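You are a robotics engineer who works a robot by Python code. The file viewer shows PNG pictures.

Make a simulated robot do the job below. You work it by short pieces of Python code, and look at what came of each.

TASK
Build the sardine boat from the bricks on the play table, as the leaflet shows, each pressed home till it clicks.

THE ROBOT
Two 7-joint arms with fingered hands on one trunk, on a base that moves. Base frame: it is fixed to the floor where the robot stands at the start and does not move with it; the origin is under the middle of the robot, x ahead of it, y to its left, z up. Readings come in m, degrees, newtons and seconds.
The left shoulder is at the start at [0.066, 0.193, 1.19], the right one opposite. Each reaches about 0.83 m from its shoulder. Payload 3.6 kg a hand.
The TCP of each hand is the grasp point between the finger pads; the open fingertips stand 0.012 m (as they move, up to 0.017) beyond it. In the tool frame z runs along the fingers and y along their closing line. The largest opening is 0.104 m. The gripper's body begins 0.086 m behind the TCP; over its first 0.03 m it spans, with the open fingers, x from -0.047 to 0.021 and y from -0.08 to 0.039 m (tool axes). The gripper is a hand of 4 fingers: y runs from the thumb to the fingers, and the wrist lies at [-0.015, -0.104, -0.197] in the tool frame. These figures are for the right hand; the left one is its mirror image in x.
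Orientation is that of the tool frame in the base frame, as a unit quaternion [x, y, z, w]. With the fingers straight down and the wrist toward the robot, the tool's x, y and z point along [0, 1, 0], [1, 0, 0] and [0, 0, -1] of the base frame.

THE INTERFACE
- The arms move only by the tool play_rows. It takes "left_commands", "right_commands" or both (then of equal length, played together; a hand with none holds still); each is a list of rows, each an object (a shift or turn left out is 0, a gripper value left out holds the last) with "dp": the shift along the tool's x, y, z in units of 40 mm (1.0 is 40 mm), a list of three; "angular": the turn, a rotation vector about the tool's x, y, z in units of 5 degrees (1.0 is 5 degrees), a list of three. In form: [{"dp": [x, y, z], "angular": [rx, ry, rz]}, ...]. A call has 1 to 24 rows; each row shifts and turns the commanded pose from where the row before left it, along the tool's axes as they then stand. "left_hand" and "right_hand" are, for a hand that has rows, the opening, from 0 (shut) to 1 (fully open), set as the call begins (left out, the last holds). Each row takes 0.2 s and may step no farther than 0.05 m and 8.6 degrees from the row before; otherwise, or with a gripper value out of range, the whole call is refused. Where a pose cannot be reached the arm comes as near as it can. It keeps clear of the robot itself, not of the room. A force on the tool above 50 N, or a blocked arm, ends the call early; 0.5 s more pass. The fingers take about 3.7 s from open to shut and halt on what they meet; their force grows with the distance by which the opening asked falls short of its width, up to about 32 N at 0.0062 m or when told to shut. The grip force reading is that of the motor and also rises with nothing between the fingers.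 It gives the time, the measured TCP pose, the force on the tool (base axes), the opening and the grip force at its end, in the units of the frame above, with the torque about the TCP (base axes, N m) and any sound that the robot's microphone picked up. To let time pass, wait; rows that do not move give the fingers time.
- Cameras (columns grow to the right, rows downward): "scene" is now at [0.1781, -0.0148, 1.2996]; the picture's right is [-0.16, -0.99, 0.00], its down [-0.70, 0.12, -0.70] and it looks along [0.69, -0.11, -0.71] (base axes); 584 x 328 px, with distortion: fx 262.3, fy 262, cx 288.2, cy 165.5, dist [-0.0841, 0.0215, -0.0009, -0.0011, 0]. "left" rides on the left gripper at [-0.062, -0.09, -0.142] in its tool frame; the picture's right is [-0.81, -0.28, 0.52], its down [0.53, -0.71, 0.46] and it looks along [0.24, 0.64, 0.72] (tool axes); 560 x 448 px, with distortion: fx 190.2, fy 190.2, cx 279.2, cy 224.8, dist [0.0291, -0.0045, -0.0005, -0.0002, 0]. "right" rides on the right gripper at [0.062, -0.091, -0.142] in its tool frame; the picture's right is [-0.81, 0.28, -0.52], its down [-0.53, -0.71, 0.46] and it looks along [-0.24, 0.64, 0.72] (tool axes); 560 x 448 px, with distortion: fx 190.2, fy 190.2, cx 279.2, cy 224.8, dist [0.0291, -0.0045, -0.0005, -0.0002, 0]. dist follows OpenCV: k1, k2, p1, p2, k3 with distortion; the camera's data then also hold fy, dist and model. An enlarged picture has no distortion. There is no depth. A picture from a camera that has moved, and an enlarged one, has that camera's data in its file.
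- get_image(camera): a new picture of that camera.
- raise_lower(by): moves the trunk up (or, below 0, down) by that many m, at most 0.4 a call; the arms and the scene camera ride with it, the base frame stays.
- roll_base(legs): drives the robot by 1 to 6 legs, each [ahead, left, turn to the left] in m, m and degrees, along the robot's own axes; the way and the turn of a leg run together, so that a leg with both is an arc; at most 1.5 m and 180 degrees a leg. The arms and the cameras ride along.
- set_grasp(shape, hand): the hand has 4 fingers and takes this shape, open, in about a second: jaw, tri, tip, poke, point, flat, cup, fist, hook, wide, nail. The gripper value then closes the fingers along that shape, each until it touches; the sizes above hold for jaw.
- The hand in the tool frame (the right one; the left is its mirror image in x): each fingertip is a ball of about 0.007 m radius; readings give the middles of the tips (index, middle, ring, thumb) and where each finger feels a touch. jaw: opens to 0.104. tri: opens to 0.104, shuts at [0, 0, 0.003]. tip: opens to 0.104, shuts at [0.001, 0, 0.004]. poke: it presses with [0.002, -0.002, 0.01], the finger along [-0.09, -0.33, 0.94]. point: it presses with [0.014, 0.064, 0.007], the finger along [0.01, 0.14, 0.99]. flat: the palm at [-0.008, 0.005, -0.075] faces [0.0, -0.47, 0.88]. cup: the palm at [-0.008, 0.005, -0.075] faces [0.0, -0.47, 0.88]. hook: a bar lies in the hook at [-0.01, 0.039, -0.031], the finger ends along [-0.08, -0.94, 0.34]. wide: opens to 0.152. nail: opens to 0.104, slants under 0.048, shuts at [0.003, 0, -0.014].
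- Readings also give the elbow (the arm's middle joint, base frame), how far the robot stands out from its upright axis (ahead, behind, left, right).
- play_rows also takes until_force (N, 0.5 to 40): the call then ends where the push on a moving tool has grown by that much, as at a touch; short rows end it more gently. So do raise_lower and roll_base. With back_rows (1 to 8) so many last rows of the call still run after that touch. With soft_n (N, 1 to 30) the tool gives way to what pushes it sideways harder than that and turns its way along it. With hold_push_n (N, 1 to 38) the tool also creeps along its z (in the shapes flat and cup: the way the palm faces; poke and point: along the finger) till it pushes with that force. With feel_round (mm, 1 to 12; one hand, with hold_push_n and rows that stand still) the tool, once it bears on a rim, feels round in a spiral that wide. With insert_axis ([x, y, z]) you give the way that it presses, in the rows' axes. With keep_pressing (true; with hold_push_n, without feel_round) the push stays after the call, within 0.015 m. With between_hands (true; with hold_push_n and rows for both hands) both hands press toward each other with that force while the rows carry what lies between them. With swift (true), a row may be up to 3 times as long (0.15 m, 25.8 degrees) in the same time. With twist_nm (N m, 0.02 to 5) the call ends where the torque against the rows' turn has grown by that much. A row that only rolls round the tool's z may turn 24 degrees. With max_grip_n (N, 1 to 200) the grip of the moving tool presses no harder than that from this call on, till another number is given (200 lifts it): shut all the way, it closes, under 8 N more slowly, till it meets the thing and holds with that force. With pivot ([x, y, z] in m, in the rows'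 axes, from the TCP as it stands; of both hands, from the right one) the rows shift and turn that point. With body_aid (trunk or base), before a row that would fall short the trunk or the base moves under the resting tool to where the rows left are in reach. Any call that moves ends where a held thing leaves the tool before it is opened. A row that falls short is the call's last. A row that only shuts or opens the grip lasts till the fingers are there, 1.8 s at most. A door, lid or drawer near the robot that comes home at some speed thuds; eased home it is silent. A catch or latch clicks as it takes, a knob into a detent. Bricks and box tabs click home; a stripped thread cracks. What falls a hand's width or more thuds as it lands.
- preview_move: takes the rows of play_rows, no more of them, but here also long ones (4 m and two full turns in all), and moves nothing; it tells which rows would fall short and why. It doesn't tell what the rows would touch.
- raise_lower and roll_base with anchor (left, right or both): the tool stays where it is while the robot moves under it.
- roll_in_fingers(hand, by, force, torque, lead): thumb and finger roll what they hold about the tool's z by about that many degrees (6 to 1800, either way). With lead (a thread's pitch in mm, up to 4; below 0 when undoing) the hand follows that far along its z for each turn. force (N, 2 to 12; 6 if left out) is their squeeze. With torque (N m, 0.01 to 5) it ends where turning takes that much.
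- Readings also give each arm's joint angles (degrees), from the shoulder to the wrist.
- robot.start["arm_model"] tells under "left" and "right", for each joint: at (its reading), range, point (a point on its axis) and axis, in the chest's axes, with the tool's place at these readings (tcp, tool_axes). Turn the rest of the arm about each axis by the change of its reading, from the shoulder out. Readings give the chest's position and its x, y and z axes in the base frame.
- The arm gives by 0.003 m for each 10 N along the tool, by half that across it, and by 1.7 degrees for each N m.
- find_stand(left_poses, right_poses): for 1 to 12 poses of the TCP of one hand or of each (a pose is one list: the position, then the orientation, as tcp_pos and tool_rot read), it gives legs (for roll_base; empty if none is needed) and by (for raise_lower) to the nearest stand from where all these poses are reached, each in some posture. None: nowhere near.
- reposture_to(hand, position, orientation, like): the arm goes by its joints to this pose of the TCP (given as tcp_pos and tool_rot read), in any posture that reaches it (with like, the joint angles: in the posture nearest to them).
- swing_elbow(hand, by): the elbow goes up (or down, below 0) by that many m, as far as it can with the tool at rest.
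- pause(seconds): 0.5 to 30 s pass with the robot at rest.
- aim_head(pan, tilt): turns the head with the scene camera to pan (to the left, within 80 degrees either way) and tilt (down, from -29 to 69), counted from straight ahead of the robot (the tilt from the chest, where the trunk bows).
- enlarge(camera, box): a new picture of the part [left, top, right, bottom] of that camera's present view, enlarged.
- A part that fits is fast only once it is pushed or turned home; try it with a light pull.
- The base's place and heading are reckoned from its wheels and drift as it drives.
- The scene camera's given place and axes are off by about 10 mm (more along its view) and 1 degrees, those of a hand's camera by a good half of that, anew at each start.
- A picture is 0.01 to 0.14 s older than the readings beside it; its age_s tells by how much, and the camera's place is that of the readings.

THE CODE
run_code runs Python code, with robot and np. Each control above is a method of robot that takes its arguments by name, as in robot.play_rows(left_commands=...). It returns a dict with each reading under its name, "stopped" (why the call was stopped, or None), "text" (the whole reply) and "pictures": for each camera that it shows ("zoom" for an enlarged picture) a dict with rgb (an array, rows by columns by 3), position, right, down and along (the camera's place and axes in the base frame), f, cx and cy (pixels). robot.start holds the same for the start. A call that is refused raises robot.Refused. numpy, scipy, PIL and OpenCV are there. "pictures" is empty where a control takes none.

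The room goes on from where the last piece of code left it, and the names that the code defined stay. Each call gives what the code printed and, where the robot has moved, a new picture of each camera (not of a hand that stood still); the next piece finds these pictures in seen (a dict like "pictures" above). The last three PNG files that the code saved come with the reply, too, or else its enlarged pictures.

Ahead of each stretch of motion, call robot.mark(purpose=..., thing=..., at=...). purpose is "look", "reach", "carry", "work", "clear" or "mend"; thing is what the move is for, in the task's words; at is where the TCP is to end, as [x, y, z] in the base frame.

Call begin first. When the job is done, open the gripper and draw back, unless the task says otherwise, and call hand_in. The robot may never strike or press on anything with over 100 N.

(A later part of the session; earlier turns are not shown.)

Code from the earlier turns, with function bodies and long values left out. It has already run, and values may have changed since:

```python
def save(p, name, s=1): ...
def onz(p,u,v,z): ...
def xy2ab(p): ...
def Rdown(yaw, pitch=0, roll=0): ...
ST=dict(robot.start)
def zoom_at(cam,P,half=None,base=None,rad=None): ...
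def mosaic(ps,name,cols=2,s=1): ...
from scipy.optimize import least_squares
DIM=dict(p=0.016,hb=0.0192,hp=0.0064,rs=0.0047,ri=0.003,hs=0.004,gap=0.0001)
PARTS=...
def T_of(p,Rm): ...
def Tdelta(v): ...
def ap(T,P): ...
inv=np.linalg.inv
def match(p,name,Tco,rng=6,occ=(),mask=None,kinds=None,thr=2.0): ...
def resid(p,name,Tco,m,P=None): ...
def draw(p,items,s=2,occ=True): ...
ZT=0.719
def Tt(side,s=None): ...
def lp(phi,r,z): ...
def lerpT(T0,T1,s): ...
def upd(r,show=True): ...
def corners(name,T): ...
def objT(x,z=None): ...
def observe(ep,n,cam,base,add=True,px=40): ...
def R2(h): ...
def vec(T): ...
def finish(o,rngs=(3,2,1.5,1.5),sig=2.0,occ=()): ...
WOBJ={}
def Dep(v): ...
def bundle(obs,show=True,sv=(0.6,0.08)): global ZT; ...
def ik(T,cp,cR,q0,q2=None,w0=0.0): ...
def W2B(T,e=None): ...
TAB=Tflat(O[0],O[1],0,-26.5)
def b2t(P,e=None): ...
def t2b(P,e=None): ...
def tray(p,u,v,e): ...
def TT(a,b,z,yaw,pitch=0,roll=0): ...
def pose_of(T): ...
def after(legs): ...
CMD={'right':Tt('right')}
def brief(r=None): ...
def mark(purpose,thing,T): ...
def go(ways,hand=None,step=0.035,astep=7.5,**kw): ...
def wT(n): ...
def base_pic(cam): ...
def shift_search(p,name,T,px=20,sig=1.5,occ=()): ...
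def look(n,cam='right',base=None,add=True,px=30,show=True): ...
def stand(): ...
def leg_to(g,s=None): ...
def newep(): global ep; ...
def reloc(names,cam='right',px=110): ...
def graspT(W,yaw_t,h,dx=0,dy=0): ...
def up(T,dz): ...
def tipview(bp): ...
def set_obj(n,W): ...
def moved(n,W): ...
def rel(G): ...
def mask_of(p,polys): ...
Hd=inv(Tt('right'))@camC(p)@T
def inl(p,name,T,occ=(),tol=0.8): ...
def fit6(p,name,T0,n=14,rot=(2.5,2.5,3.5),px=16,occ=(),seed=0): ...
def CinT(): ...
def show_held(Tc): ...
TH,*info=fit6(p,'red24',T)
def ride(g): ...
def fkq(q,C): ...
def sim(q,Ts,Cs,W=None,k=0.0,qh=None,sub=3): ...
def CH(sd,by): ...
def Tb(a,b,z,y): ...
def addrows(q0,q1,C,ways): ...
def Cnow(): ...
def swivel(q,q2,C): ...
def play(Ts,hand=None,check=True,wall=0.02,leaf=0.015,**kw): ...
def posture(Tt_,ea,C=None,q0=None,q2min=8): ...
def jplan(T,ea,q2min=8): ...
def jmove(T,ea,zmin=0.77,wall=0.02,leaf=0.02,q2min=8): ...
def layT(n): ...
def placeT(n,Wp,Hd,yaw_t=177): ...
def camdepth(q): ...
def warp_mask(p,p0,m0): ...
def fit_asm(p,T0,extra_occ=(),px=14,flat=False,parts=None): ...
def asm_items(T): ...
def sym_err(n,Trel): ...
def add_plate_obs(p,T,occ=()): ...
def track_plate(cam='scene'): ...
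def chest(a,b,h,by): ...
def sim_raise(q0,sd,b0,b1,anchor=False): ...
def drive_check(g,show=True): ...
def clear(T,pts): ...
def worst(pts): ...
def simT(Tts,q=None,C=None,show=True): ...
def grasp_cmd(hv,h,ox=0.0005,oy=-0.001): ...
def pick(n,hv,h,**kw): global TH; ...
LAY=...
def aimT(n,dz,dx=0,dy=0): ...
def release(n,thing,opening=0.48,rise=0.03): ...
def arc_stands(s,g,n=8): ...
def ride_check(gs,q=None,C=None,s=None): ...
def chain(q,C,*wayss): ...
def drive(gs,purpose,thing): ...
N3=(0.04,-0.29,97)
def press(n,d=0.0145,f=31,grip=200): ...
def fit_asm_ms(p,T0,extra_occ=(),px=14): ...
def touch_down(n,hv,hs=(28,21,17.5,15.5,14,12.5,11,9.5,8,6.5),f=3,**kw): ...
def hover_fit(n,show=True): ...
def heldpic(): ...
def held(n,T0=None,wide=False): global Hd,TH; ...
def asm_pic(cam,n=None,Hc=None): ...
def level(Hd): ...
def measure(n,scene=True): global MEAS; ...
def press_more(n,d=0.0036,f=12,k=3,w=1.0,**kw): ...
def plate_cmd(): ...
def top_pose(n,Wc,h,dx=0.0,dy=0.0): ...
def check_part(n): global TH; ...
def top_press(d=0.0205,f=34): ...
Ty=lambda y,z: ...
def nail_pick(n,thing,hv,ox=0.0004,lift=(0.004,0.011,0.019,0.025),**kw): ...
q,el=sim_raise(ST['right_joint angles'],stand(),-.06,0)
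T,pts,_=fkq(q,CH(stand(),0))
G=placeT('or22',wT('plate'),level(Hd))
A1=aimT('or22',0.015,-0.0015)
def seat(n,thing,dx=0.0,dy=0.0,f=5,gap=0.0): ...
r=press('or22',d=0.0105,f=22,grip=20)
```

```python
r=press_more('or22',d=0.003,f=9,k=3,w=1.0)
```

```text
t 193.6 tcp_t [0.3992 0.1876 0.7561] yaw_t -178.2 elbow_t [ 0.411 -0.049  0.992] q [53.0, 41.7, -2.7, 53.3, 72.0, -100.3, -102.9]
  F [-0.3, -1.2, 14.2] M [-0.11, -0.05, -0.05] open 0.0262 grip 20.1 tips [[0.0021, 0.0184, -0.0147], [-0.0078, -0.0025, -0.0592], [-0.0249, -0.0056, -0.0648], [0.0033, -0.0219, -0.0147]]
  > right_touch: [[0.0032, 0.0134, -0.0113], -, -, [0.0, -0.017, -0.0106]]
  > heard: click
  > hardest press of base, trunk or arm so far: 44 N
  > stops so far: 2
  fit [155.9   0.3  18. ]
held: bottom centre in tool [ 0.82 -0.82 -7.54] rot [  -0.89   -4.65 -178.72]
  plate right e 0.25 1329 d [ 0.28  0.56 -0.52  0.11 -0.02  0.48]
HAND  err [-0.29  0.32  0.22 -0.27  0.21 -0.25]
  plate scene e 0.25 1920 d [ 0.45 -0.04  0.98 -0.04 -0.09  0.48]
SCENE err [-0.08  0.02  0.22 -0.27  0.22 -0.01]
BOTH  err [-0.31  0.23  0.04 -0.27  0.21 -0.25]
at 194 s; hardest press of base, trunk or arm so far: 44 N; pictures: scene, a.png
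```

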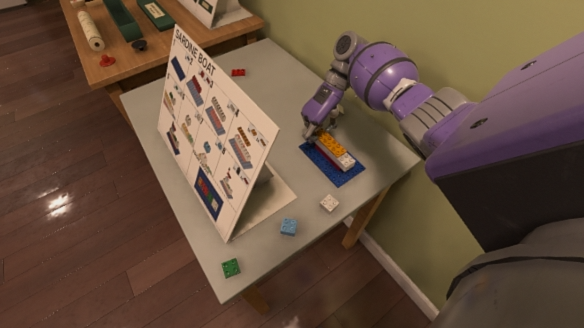

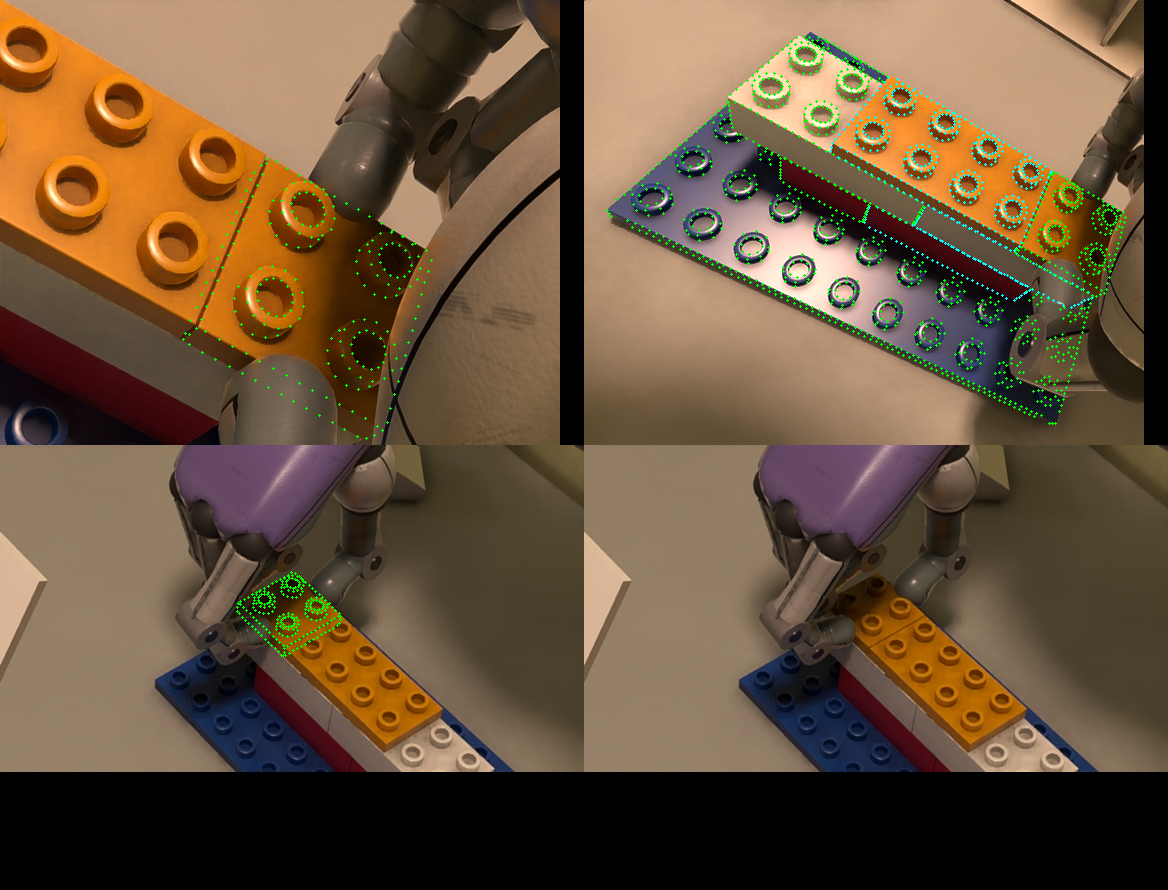

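```python
print({n:(xy2ab(WOBJ[n]).round(4),round(WOBJ[n][2]+26.5,1)) for n in ('green','lblue','w22','slope')})
bs=base_pic('scene'); print('leaflet foot',b2t(onz(bs,226,242,ZT)),'top',b2t(onz(bs,279,128,0.986)))
LEAN=T_of([0,0,-0.008],np.eye(3))@Tdelta([0,0,0,0,-9,0])@T_of([0,0,0.008],np.eye(3))
G=graspT(wT('green'),167,-0.005)@LEAN
ways=[TT(.385,.11,.805,178,0,-3),TT(.31,.025,.80,174,0,-9),TT(.15,.022,.785,169,0,-9),up(G,0.03)]
C=Cnow();q=chain(ST['right_joint angles'],C,[Tb(.399,.188,.785,181)]+[inv(W2B(TAB))@w for w in ways],[inv(W2B(TAB))@G])
r=release('or22','orange 2x2 plate',opening=0.41)
mark('reach','green 2x2 plate',G)
r=go([up(CMD['right'],0.028)]+ways,leaf=0.02,max_grip_n=200)
hv=hover_fit('green')
```

```text
{'green': (array([0.0497, 0.0413]), np.float64(77.4)), 'lblue': (array([0.197 , 0.0438]), np.float64(42.7)), 'w22': (array([0.3044, 0.0346]), np.float64(98.5)), 'slope': (array([0.5315, 0.2602]), np.float64(143.9))}
leaflet foot [0.0674 0.0971 0.7186] top [0.2161 0.0948 0.986 ]
  sim: wall 0.065 wrist (worst 0.019) leaf 0.034 knuck table 0.091 err 0.000 elbow [ 0.252 -0.259  0.882] q [ 11.   6. -13. 124.  28. -79. -57.] min q2,q4,q6 [   6.   59. -101.]
  sim: wall 0.305 elbow (worst 0.141) leaf 0.035 cuff table 0.081 err 0.000 elbow [ 0.254 -0.264  0.883] q [ 10.   6. -13. 119.  28. -74. -60.] min q2,q4,q6 [  6. 119. -74.]
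t 195.9 tcp_t [0.3994 0.1877 0.7563] yaw_t -178.4 elbow_t [ 0.41  -0.051  0.993] q [52.8, 41.7, -2.6, 53.8, 72.0, -100.4, -102.5]
  F [-0.5, 0.3, 0.6] M [0.0, -0.04, 0.03] open 0.0427 grip 0.0 tips [[0.0016, 0.0281, -0.0139], [-0.008, -0.0044, -0.0489], [-0.0248, -0.0068, -0.0563], [0.0014, -0.0285, -0.0152]]
  > right_mean force: [0.11, 0.01, 1.1]
  > heard: pop
  > hardest press of base, trunk or arm so far: 44 N
  > stops so far: 2
  sim: wall 0.067 wrist (worst 0.019) leaf 0.035 knuck table 0.091 err 0.000 elbow [ 0.25  -0.26   0.882] q [ 10.   5. -13. 124.  27. -80. -58.] min q2,q4,q6 [   5.   57. -102.]
t 199.6 tcp_t [0.05   0.0421 0.7411] yaw_t 167.6 elbow_t [ 0.281 -0.248  0.884] q [12.0, 12.0, -17.6, 124.1, 28.9, -75.8, -51.2]
  F [-0.6, 0.0, -1.1] M [0.0, 0.02, -0.05] open 0.0426 grip 0.0 tips [[0.0016, 0.0281, -0.0139], [-0.0098, -0.0041, -0.0468], [-0.0248, -0.0068, -0.0563], [0.0014, -0.0285, -0.0152]]
  > hardest press of base, trunk or arm so far: 44 N
  > stops so far: 2
green d [ 0.13 -0.58  0.58] dyaw 0.01 e 0.26 214 inl 241
held: bottom centre in tool [ 3.46  1.03 21.2 ] rot [  -0.39    9.14 -179.6 ]
at 200 s; hardest press of base, trunk or arm so far: 44 N; pictures: scene, right, a.png
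```

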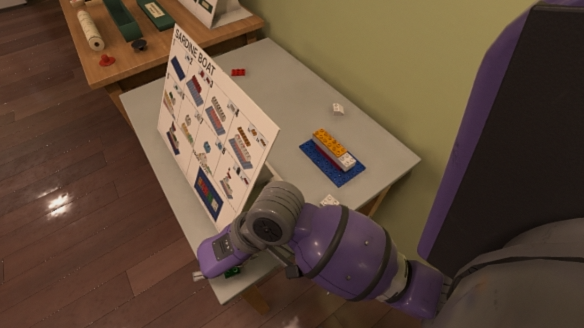

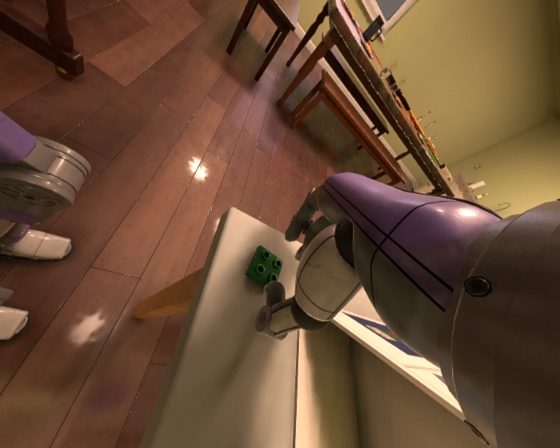

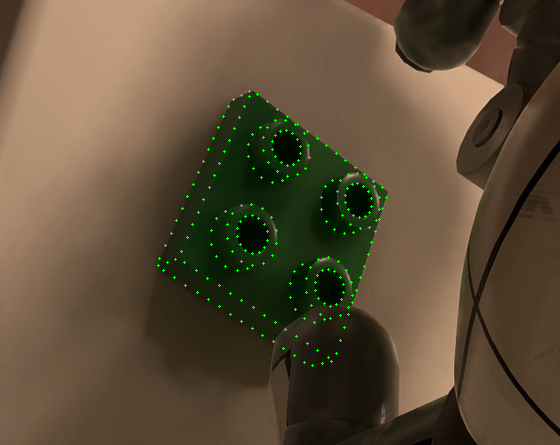

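```python
def part_errs(p,T,names=None,dof=(2,3,4)):
    items=asm_items(T)
    for i,(n,Tn) in enumerate(items):
        if n=='plate' or (names and n not in names): continue
        occ=[it for j,it in enumerate(items) if j!=i and j>0];v=np.zeros(len(dof))
        def f(v):
            w=np.zeros(6);w[list(dof)]=v;return Tn@Tdelta(w)
        for rg in (4,3,2,1.5,1.5):
            m=match(p,n,f(v),rg,occ=occ);v=least_squares(lambda v:np.r_[resid(p,n,f(v),m),v*.05],v,loss='cauchy',f_scale=max(.5,rg/4)).x
        print('  ',n,'dz,rx,ry',v.round(2),'e %.2f'%np.median(abs(resid(p,n,f(v),m))),len(m[0]))
p,T=track_plate(); part_errs(p,T)
pz=zoom_at('scene',corners('or22',wT('plate')@layT('or22')),base=base_pic('scene'),half=25)
save(p,'a.png',2); save(pz,'b.png',2)
```

```text
plate scene e 0.25 2003 d [ 0.5   0.44  1.32 -0.04 -0.11  0.92]
   red24 dz,rx,ry [ 1.01  1.46 -0.11] e 0.01 70
   red22 dz,rx,ry [0.97 1.16 1.21] e 0.23 46
   w24a dz,rx,ry [-0.41 -0.53  0.05] e 0.06 42
   w24b dz,rx,ry [0.03 0.18 0.  ] e 0.24 262
   or24 dz,rx,ry [-0.09 -0.41 -0.26] e 0.24 420
   or22 dz,rx,ry [ 0.09 -1.18 -0.72] e 0.25 214
at 200 s; hardest press of base, trunk or arm so far: 44 N; pictures: a.png, b.png
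```

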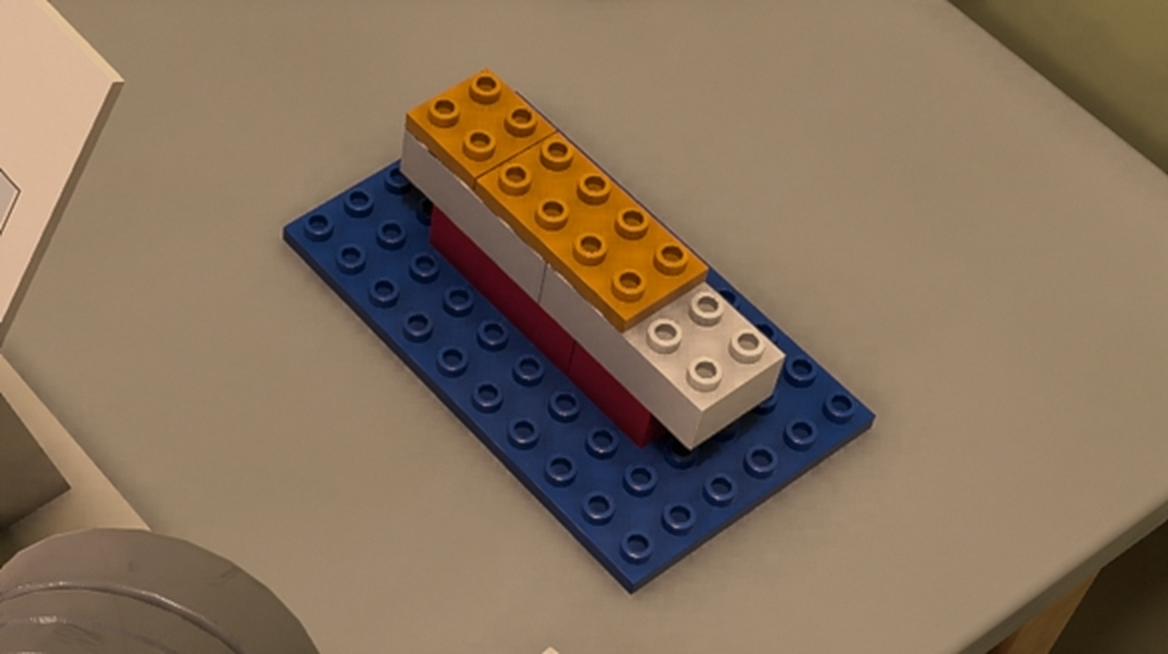

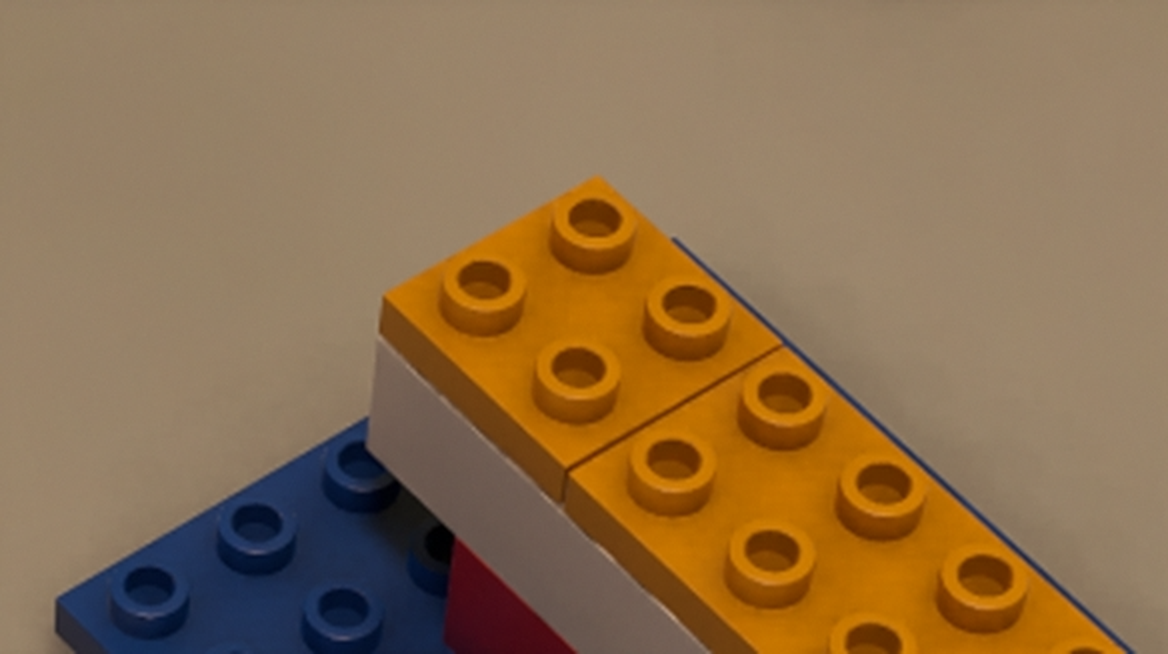

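```python
def top_pose(n,Wc,h,dx=0.0,dy=0.0,roll=0):
    P=ap(Wc@layT(n),[dx,dy,DIM[PARTS[n][2]]+DIM['hs']+h]);yw=np.degrees(np.arctan2(Wc[1,0],Wc[0,0]))-90
    return T_of(P,Rdown(yw,0,roll))@T_of([-0.0025,-0.0015,0.0052],np.eye(3))
G=top_pose('or22',wT('plate'),0.006)
mark('mend','orange 2x2 plate',G)
r=go([TT(.09,.028,.775,168,0,-9),TT(.2,.02,.79,171,0,-9),TT(.32,.03,.80,175,0,-9),TT(.388,.115,.80,179,0,-3),up(G,0.008),G],hand=0.0,max_grip_n=10,leaf=0.02)
Wc=plate_cmd(); G=top_pose('or22',Wc,0.005); print(vec(inv(CMD['right'])@G))
```

```text
sim: wall 0.057 bulb (worst 0.019) leaf 0.036 knuck table 0.098 err 0.000 elbow [ 0.434 -0.072  1.002] q [  48.   48.   -6.   61.   82.  -95. -100.] min q2,q4,q6 [ 13.  61. -95.]
t 203.0 tcp_t [0.4023 0.1903 0.7728] yaw_t -178.9 elbow_t [ 0.435 -0.072  1.003] q [48.3, 47.7, -6.0, 61.2, 82.6, -94.9, -100.4]
  F [-0.2, 0.4, -0.1] M [0.03, 0.0, 0.0] open 0.0 grip 2.9 tips [[0.0043, 0.0034, -0.0136], [-0.0078, -0.0046, -0.0529], [-0.025, -0.0062, -0.061], [0.0029, -0.0077, -0.0142]]
  > hardest press of base, trunk or arm so far: 44 N
  > stops so far: 2
  plate right e 0.25 1598 d [ 0.25 -0.55 -1.05  0.04 -0.1   0.13]
[-0.1786  2.2353  0.0299  0.      0.     -0.1397]
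at 203 s; hardest press of base, trunk or arm so far: 44 N; pictures: scene, right, 732_zoom.png
```

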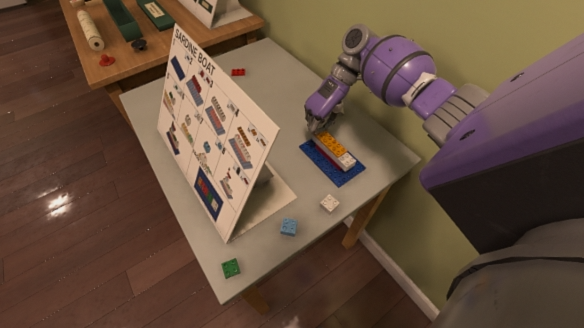

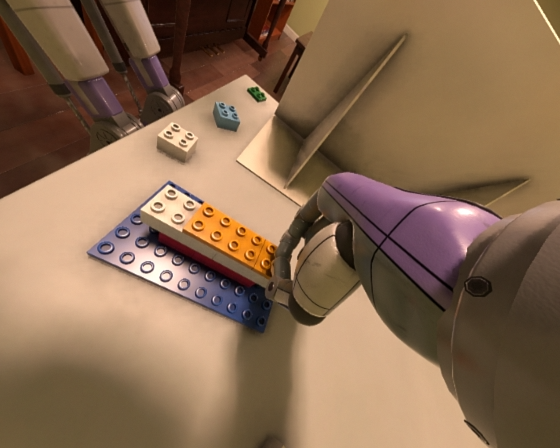

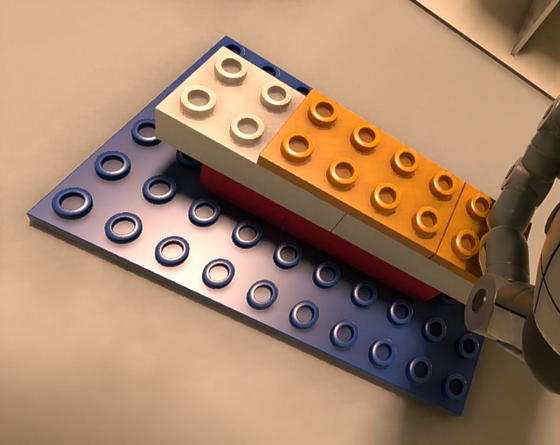

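```python
def top_press(n,Wc,d=0.0125,f=26,dx=0.0,dy=0.0,roll=0):
    ym=(ST['right_fingertips'][0][1]+ST['right_fingertips'][3][1])/2
    hs=[0.0045,0.003]+list(np.linspace(0.001,-d,int(np.ceil((d+.001)/0.0018))+1))
    return play([top_pose(n,Wc,h,dx,dy+ym,roll) for h in hs],until_force=f,check=False)
r=top_press('or22',Wc,dy=-0.0008)
check_part('or22')
```

```text
t 205.4 tcp_t [0.3956 0.1932 0.7663] yaw_t -178.7 elbow_t [ 0.428 -0.066  0.997] q [49.0, 46.6, -6.7, 59.8, 82.0, -94.2, -101.5]
  F [-1.2, 3.5, 21.5] M [-0.15, 0.14, -0.03] open 0.0 grip 9.7 tips [[0.0064, 0.0025, -0.0157], [-0.0079, -0.0019, -0.0585], [-0.0247, -0.0043, -0.0652], [0.0028, -0.0069, -0.0168]]
  > right_touch: [[0.0086, 0.0011, -0.0113], -, -, -]
  > heard: click
  > hardest press of base, trunk or arm so far: 44 N
  > stops so far: 2
  fit [139.68   0.33  15.  ]
held: bottom centre in tool [ 5.01 -3.32  3.03] rot [ 0.46 -0.06  0.21]
  plate right e 0.25 1469 d [-0.41 -1.11  0.31  0.1  -0.11  0.08]
HAND  err [-0.34  0.15  0.12  0.1   0.53 -0.  ]
  plate scene e 0.25 1892 d [ 0.59 -0.66  1.01 -0.04 -0.09  0.06]
SCENE err [-0.09  0.02  0.12  0.1   0.53 -0.86]
BOTH  err [-0.31  0.13  0.03  0.1   0.53 -0.  ]
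at 205 s; hardest press of base, trunk or arm so far: 44 N; pictures: scene, right, a.png
```

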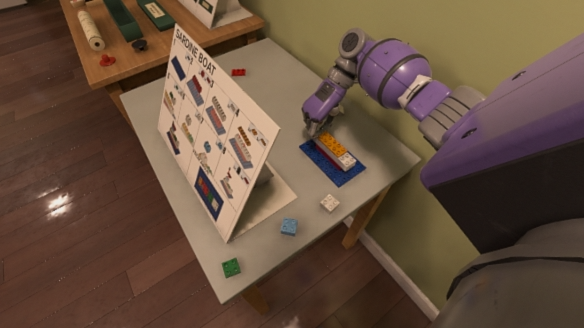

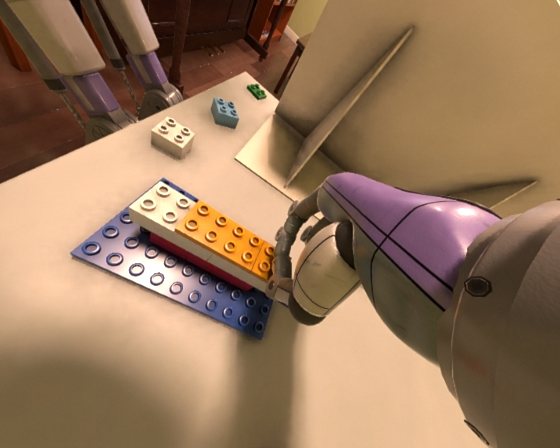

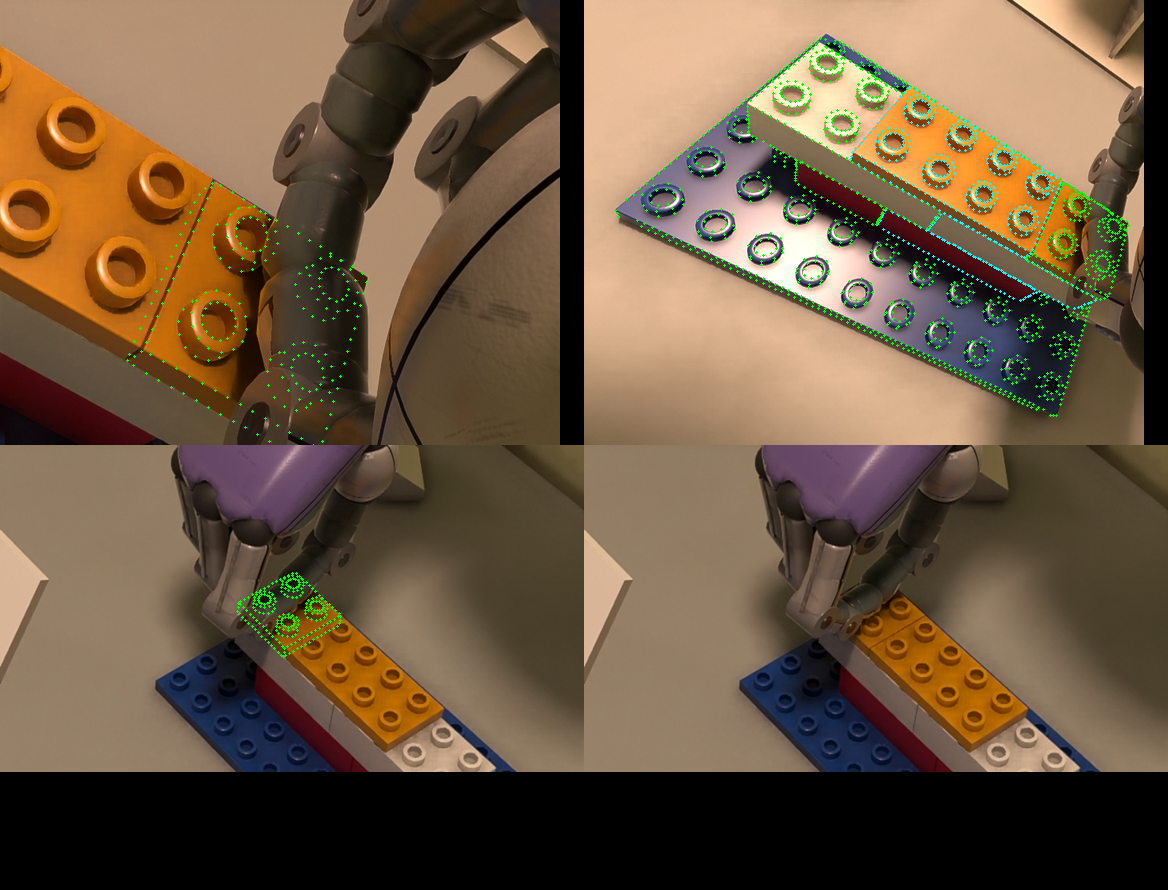

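```python
mark('clear','orange 2x2 plate',up(CMD['right'],0.022))
play([up(CMD['right'],z) for z in (0.005,0.013,0.022)])
G=graspT(wT('green'),167,-0.005)@LEAN
ways=[TT(.385,.11,.80,178,0,-3),TT(.31,.025,.795,174,0,-9),TT(.15,.022,.78,169,0,-9),up(G,0.026)]
mark('reach','green 2x2 plate',G)
r=go(ways,leaf=0.02,hand=0.41,max_grip_n=200)
p,T=track_plate(); part_errs(p,T,['or22','or24'])
hv=hover_fit('green')
```

```text
sim: wall 0.066 wrist (worst 0.046) leaf 0.115 knuck table 0.175 err 0.000 elbow [ 0.434 -0.073  1.003] q [ 48.  48.  -6.  62.  83. -95. -99.] min q2,q4,q6 [ 47.  59. -95.]
t 206.5 tcp_t [0.3986 0.1904 0.7775] yaw_t -178.8 elbow_t [ 0.432 -0.074  1.002] q [47.7, 47.8, -5.7, 63.4, 82.6, -95.2, -98.8]
  F [-0.6, 0.9, 0.6] M [-0.02, -0.01, -0.03] open 0.0 grip 4.5 tips [[0.0062, 0.0028, -0.0141], [-0.0079, -0.0019, -0.0585], [-0.0247, -0.0043, -0.0652], [0.0029, -0.0063, -0.0169]]
  > hardest press of base, trunk or arm so far: 44 N
  > stops so far: 2
  sim: wall 0.056 bulb (worst 0.019) leaf 0.035 knuck table 0.091 err 0.000 elbow [ 0.291 -0.242  0.884] q [ 13.  14. -19. 124.  30. -75. -49.] min q2,q4,q6 [ 14.  70. -94.]
t 210.1 tcp_t [0.0529 0.0417 0.736 ] yaw_t 167.6 elbow_t [ 0.292 -0.241  0.887] q [12.4, 14.0, -18.9, 123.2, 29.7, -73.6, -49.9]
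  F [0.1, 1.0, 0.2] M [0.01, 0.01, 0.03] open 0.0433 grip 0.0 tips [[0.0003, 0.0281, -0.0144], [-0.008, -0.0026, -0.0475], [-0.0251, -0.0063, -0.0553], [0.0005, -0.0289, -0.0151]]
  > hardest press of base, trunk or arm so far: 44 N
  > stops so far: 2
  plate scene e 0.25 1999 d [ 0.98 -0.56  0.94  0.   -0.09  0.03]
   or24 dz,rx,ry [-0.07 -0.58 -0.19] e 0.24 417
   or22 dz,rx,ry [-0.05 -0.03 -0.32] e 0.25 215
green d [-0.35  0.02 -0.06] dyaw -0.06 e 0.26 223 inl 244
held: bottom centre in tool [ 4.03  1.69 17.47] rot [  -0.21    9.34 -179.66]
at 210 s; hardest press of base, trunk or arm so far: 44 N; pictures: scene, right, a.png
```

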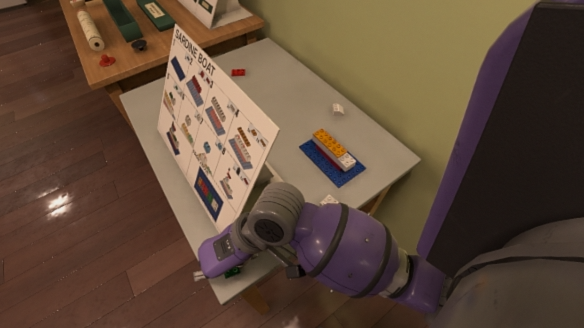

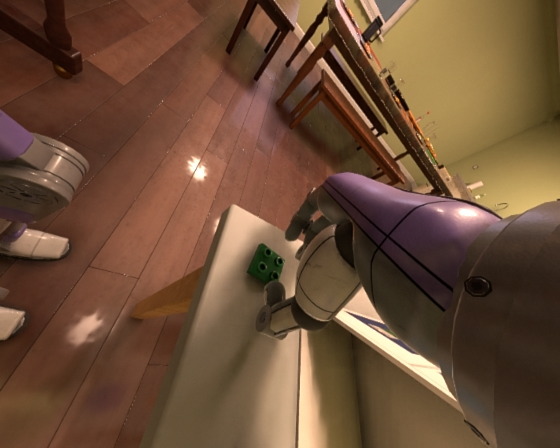

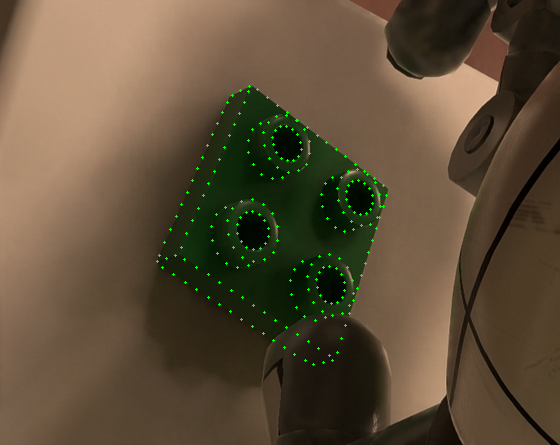

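```python
def nail_pick(n,thing,hv,ox=0.0004,lift=(0.004,0.011,0.019,0.025),lean=np.eye(4),**kw):
    h0=(inv(CMD['right'])@hv['Wc'])[2,3]*1e3;hs=[h for h in (33,24,15,8) if h<h0-3]+[3,0,-1.8,-3.4,-5,-6.5,-8,-9.2]
    r=play([grasp_cmd(hv,h*1e-3,ox=ox,oy=-0.0006)@lean for h in hs],until_force=3,**kw)
    h2=hover_fit(n,show=False);H=CinT()@h2['T'];assert H[2,3]<-0.003 and abs(H[0,3])<0.0035 and abs(H[1,3])<0.004
    r=play([CMD['right']]*5,hand=0.0,check=False,max_grip_n=5,hold_push_n=3);held(n,h2['T'])
    mark('carry',thing,up(CMD['right'],lift[-1]))
    r=play([up(CMD['right'],z) for z in lift],check=False)
    p=held(n);mosaic([draw(p,[(n,TH)],1),zoom_at('scene',corners(n,Tt('right')@Hd),base=base_pic('scene'))],'a.png');assert ST['right_grip_force']>3 and ST['right_opening']>0.018
nail_pick('green','green 2x2 plate',hv,ox=0.001,lean=LEAN)
```

```text
sim: wall 0.270 elbow (worst 0.139) leaf 0.034 cuff table 0.084 err 0.000 elbow [ 0.289 -0.246  0.888] q [ 12.  14. -19. 118.  30. -69. -52.] min q2,q4,q6 [ 14. 118. -72.]
t 212.5 tcp_t [0.0472 0.0435 0.7147] yaw_t 167.1 elbow_t [ 0.29  -0.246  0.888] q [11.9, 13.7, -19.5, 119.1, 29.4, -69.3, -51.3]
  F [-0.1, -1.1, 1.6] M [0.03, 0.03, -0.01] open 0.0425 grip 0.0 tips [[0.0008, 0.0282, -0.0137], [-0.008, -0.0026, -0.0475], [-0.0251, -0.0063, -0.0553], [0.0005, -0.0289, -0.0151]]
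  > right_touch: [[0.0049, 0.025, -0.0053], -, -, -]
  > hardest press of base, trunk or arm so far: 44 N
  > stops so far: 2
  > stopped in row 8 (right hand): the force on the tool changed by as much as was asked; the commanded pose now lies on the row's line, as far along as the tool got
green d [ 0.57 -0.07  0.02] dyaw 0.03 e 0.28 206 inl 223
held: bottom centre in tool [ 0.25 -0.84 -4.2 ] rot [ -0.08   9.26 179.73]
t 214.6 tcp_t [0.0477 0.0435 0.7149] yaw_t 167.2 elbow_t [ 0.293 -0.243  0.889] q [11.9, 13.8, -19.5, 119.2, 29.3, -69.4, -51.3]
  F [0.9, 0.5, 2.6] M [-0.01, 0.03, 0.02] open 0.0269 grip 5.3 tips [[0.0017, 0.02, -0.0144], [-0.0078, -0.0034, -0.057], [-0.0256, -0.0059, -0.0634], [0.0019, -0.0223, -0.0153]]
  > right_mean force: [0.6, -0.14, 3.35]
  > right_touch: [[0.0008, 0.0148, -0.0103], -, -, [0.0005, -0.0165, -0.0091]]
  > hardest press of base, trunk or arm so far: 44 N
  > stops so far: 2
  fit [177.45   0.29  18.  ]
held: bottom centre in tool [ 0.6  -0.6  -4.31] rot [  -0.2     9.05 -179.73]
t 215.9 tcp_t [0.0488 0.0439 0.7383] yaw_t 167.1 elbow_t [ 0.292 -0.239  0.885] q [12.6, 14.2, -19.3, 123.5, 29.2, -73.5, -48.8]
  F [0.1, -0.6, 0.3] M [0.0, 0.0, -0.01] open 0.0265 grip 3.4 tips [[0.0017, 0.02, -0.0144], [-0.0077, -0.0022, -0.0537], [-0.0251, -0.0064, -0.0613], [0.002, -0.0224, -0.0159]]
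  > right_touch: [[-0.0014, 0.0146, -0.0092], -, -, [-0.002, -0.0169, -0.0084]]
  > hardest press of base, trunk or arm so far: 44 N
  > stops so far: 2
  fit [195.66   0.26  20.  ]
held: bottom centre in tool [-0.59 -1.27 -2.93] rot [  -0.65  -10.38 -179.97]
at 216 s; hardest press of base, trunk or arm so far: 44 N; pictures: scene, right, a.png
```

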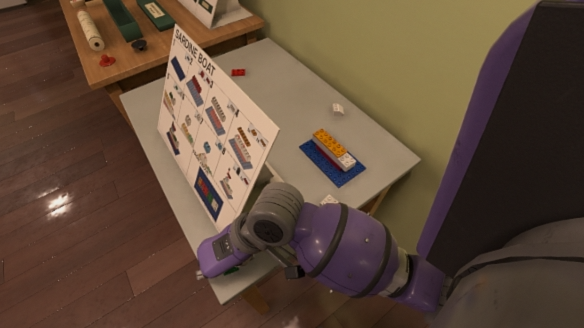

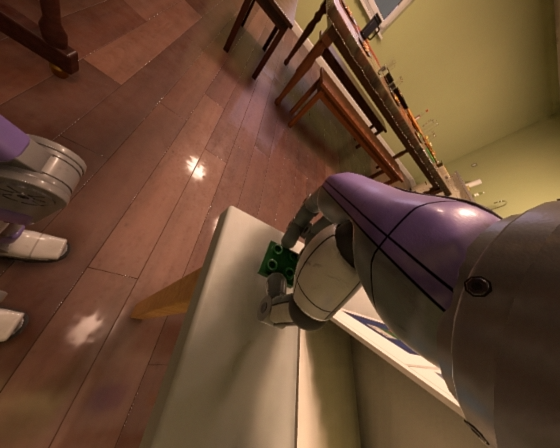

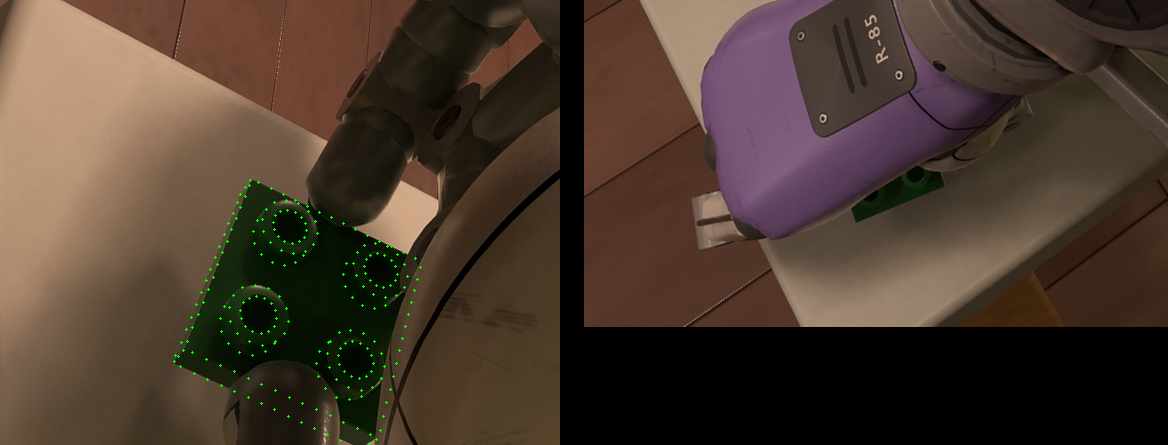

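```python
r=upd(robot.pause(seconds=1.0),False); brief(r); p=held('green'); save(draw(p,[('green',TH)],1),'a.png')
```

```text
t 216.9 tcp_t [0.0488 0.044  0.7384] yaw_t 167.1 elbow_t [ 0.292 -0.239  0.885] q [12.6, 14.2, -19.3, 123.5, 29.2, -73.6, -48.8]
  F [0.5, -0.4, -0.3] M [-0.03, -0.02, -0.01] open 0.0265 grip 3.1 tips [[0.0017, 0.02, -0.0144], [-0.0083, -0.0025, -0.0531], [-0.0258, -0.0041, -0.0608], [0.002, -0.0224, -0.0159]]
  > right_mean force: [0.28, -0.19, -0.07]
  > right_touch: [[-0.0008, 0.0157, -0.0095], -, -, [-0.0017, -0.0162, -0.0072]]
  > hardest press of base, trunk or arm so far: 44 N
  > stops so far: 2
  fit [198.34   0.26  19.  ]
held: bottom centre in tool [-0.59 -1.3  -2.98] rot [ -0.55 -10.37 180.  ]
at 217 s; hardest press of base, trunk or arm so far: 44 N; pictures: scene, a.png
```

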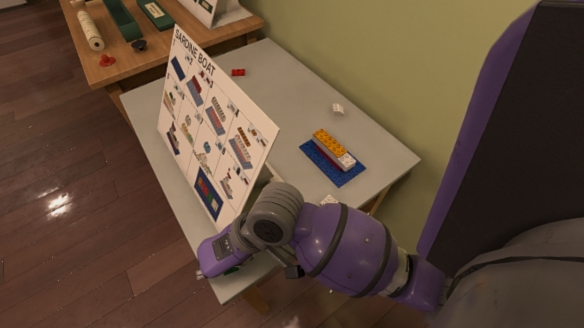

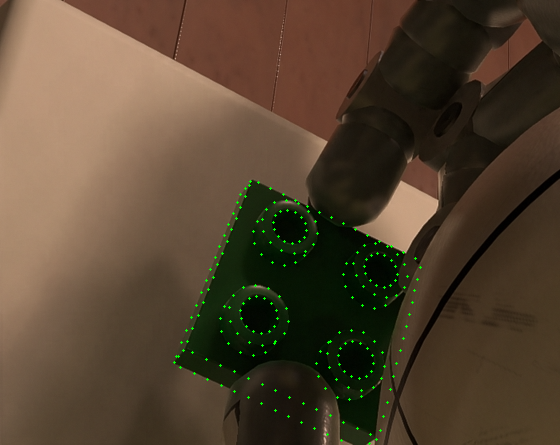

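```python
G=placeT('green',wT('plate'),Hd)
mark('carry','green 2x2 plate',G)
r=go([TT(.08,.042,.76,168,0,-9),TT(.2,.04,.768,171,0,-9),TT(.32,.045,.785,175,0,-9),TT(.385,.085,.792,179,0,0),up(G,0.012)],step=0.024,astep=4,leaf=0.02)
measure('green')
```

```text
sim: wall 0.052 bulb (worst 0.019) leaf 0.016 knuck table 0.097 err 0.000 elbow [ 0.456 -0.109  1.008] q [ 38.  52.  -5.  72.  88. -99. -91.] min q2,q4,q6 [ 15.  72. -99.]
Traceback (most recent call last):
  File "code100", line 4, in <module>
    r=go([TT(.08,.042,.76,168,0,-9),TT(.2,.04,.768,171,0,-9),TT(.32,.045,.785,175,0,-9),TT(.385,.085,.792,179,0,0),up(G,0.012)],step=0.024,astep=4,leaf=0.02)
  File "code25", line 22, in go
    def go(ways,hand=None,step=0.035,astep=7.5,**kw): return play(path(CMD['right'],ways,step,astep),hand,**kw)
                                                             ~~~~^^^^^^^^^^^^^^^^^^^^^^^^^^^^^^^^^^^^^^^^^^^^^^
  File "code36", line 28, in play
    if w<wall or l<leaf or t<0.03: raise RuntimeError('too close')
                                   ^^^^^^^^^^^^^^^^^^^^^^^^^^^^^^^
RuntimeError: too close
at 217 s; hardest press of base, trunk or arm so far: 44 N; pictures: none, as the robot has not moved
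```

```python
r=go([TT(.08,.035,.76,168,0,-9),TT(.19,.03,.768,171,0,-9),TT(.32,.042,.785,175,0,-9),TT(.385,.085,.792,179,0,0),up(G,0.012)],step=0.024,astep=4,leaf=0.02)
measure('green')
```

```text
sim: wall 0.051 bulb (worst 0.019) leaf 0.027 knuck table 0.098 err 0.000 elbow [ 0.457 -0.109  1.01 ] q [ 38.  53.  -6.  72.  89. -98. -91.] min q2,q4,q6 [ 15.  72. -98.]
t 221.1 tcp_t [0.401  0.1218 0.7776] yaw_t -179.0 elbow_t [ 0.458 -0.109  1.009] q [37.8, 53.0, -6.0, 71.5, 89.0, -98.0, -90.7]
  F [-0.3, 0.0, -0.5] M [0.0, -0.04, 0.0] open 0.0264 grip 3.5 tips [[0.0019, 0.0183, -0.0136], [-0.0082, -0.003, -0.0557], [-0.0251, -0.0065, -0.0628], [0.0012, -0.0238, -0.0139]]
  > right_touch: [[-0.0016, 0.0154, -0.0074], -, -, [-0.0008, -0.017, -0.0074]]
  > hardest press of base, trunk or arm so far: 44 N
  > stops so far: 2
  fit [189.61   0.45  15.  ]
held: bottom centre in tool [-0.82 -1.54 -2.73] rot [  -0.93  -17.31 -179.15]
  plate right e 0.25 902 d [ 0.04 -0.42  0.48  0.05 -0.05  0.04]
HAND  err [-0.15  2.57 10.11 -0.51  6.9  -1.11]
  plate scene e 0.25 1833 d [ 0.34 -0.51  0.79 -0.02 -0.08  0.01]
SCENE err [ 0.22  1.55 10.11 -0.52  6.9  -1.33]
BOTH  err [-0.24  2.26  9.51 -0.51  6.9  -1.11]
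at 221 s; hardest press of base, trunk or arm so far: 44 N; pictures: scene, right, a.png
```

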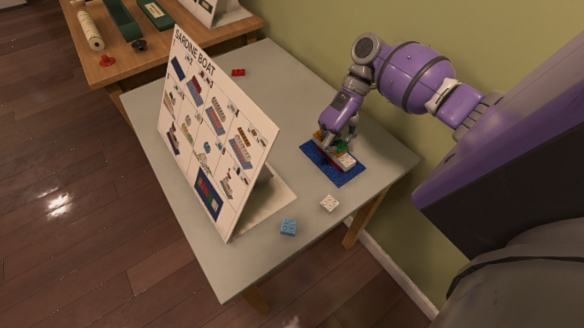

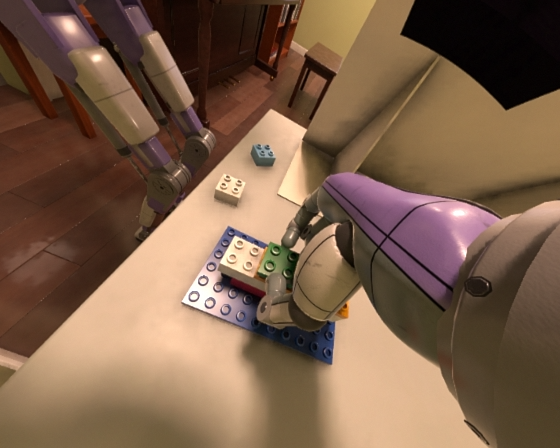

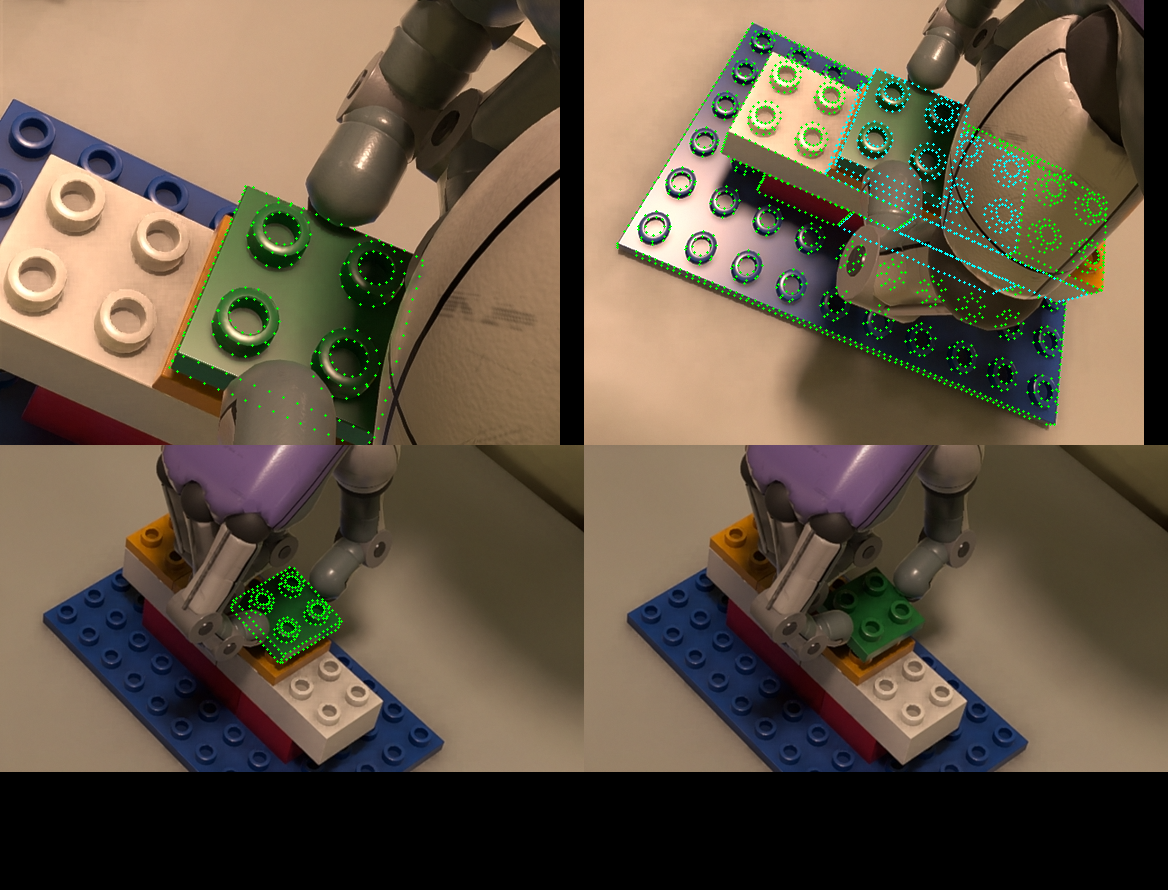

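```python
import inspect
measure('green');print(LAY,PARTS,DIM);print({k:v for k,v in ST.items() if k.startswith('right')})
```

```text
fit [191.5    0.45  17.  ]
held: bottom centre in tool [-0.83 -1.52 -2.71] rot [  -0.92  -17.34 -179.14]
  plate right e 0.25 907 d [ 0.04 -0.42  0.49  0.05 -0.04  0.04]
HAND  err [-0.15  2.56 10.08 -0.5   6.92 -1.12]
  plate scene e 0.25 1823 d [ 0.33 -0.51  0.79 -0.   -0.07  0.01]
SCENE err [ 0.21  1.61 10.08 -0.52  6.92 -1.45]
BOTH  err [-0.23  2.27  9.53 -0.5   6.92 -1.12]
{'red24': (-0.016, 0, 0.0061), 'red22': (0.032, 0, 0.0061), 'w24a': (-0.032, 0, 0.0253), 'w24b': (0.032, 0, 0.0253), 'or22': (-0.048, 0, 0.0447), 'or24': (0, 0, 0.0448), 'green': (0.016, 0, 0.0511), 'slope': (0.048, 0, 0.0447), 'w22': (-0.032, 0, 0.0511), 'lblue': (-0.032, 0, 0.0703), 'red23': (-0.024, 0, 0.0895), 'black': (-0.04, -0.008, 0.09589999999999999)} {'plate': (10, 6, 'hp', 'box'), 'red24': (4, 2, 'hb', 'box'), 'red22': (2, 2, 'hb', 'box'), 'w24a': (4, 2, 'hb', 'box'), 'w24b': (4, 2, 'hb', 'box'), 'or22': (2, 2, 'hp', 'box'), 'or24': (4, 2, 'hp', 'box'), 'green': (2, 2, 'hp', 'box'), 'slope': (2, 2, 'hb', 'slope'), 'w22': (2, 2, 'hb', 'box'), 'lblue': (2, 2, 'hb', 'box'), 'red23': (3, 2, 'hp', 'box'), 'black': (1, 1, 'hb', 'round')} {'p': 0.016, 'hb': 0.0191, 'hp': 0.0061, 'rs': 0.0046, 'ri': 0.00282, 'hs': 0.0042, 'gap': 0.00025, 'lip': 0.0069}
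{'right_tcp_pos': [0.6986, -0.023, 0.7776], 'right_tool_rot': [-0.515, 0.852, -0.052, -0.076], 'right_wrist_force': [-0.3, 0.0, -0.5], 'right_wrist_torque': [0.0, -0.04, 0.0], 'right_opening': 0.0264, 'right_grip_force': 3.5, 'right_shape': 'nail', 'right_fingertips': [[0.0019, 0.0183, -0.0136], [-0.0082, -0.003, -0.0557], [-0.0251, -0.0065, -0.0628], [0.0012, -0.0238, -0.0139]], 'right_joint angles': [37.8, 53.0, -6.0, 71.5, 89.0, -98.0, -90.7], 'right_elbow': [0.6378, -0.2532, 1.0092], "right joints allow a turn about the tool's z of": [320.0, -100.0], 'right_mean force': [0.28, -0.19, -0.07], 'right_touch': [[-0.0016, 0.0154, -0.0074], None, None, [-0.0008, -0.017, -0.0074]]}
at 221 s; hardest press of base, trunk or arm so far: 44 N; pictures: a.png
```

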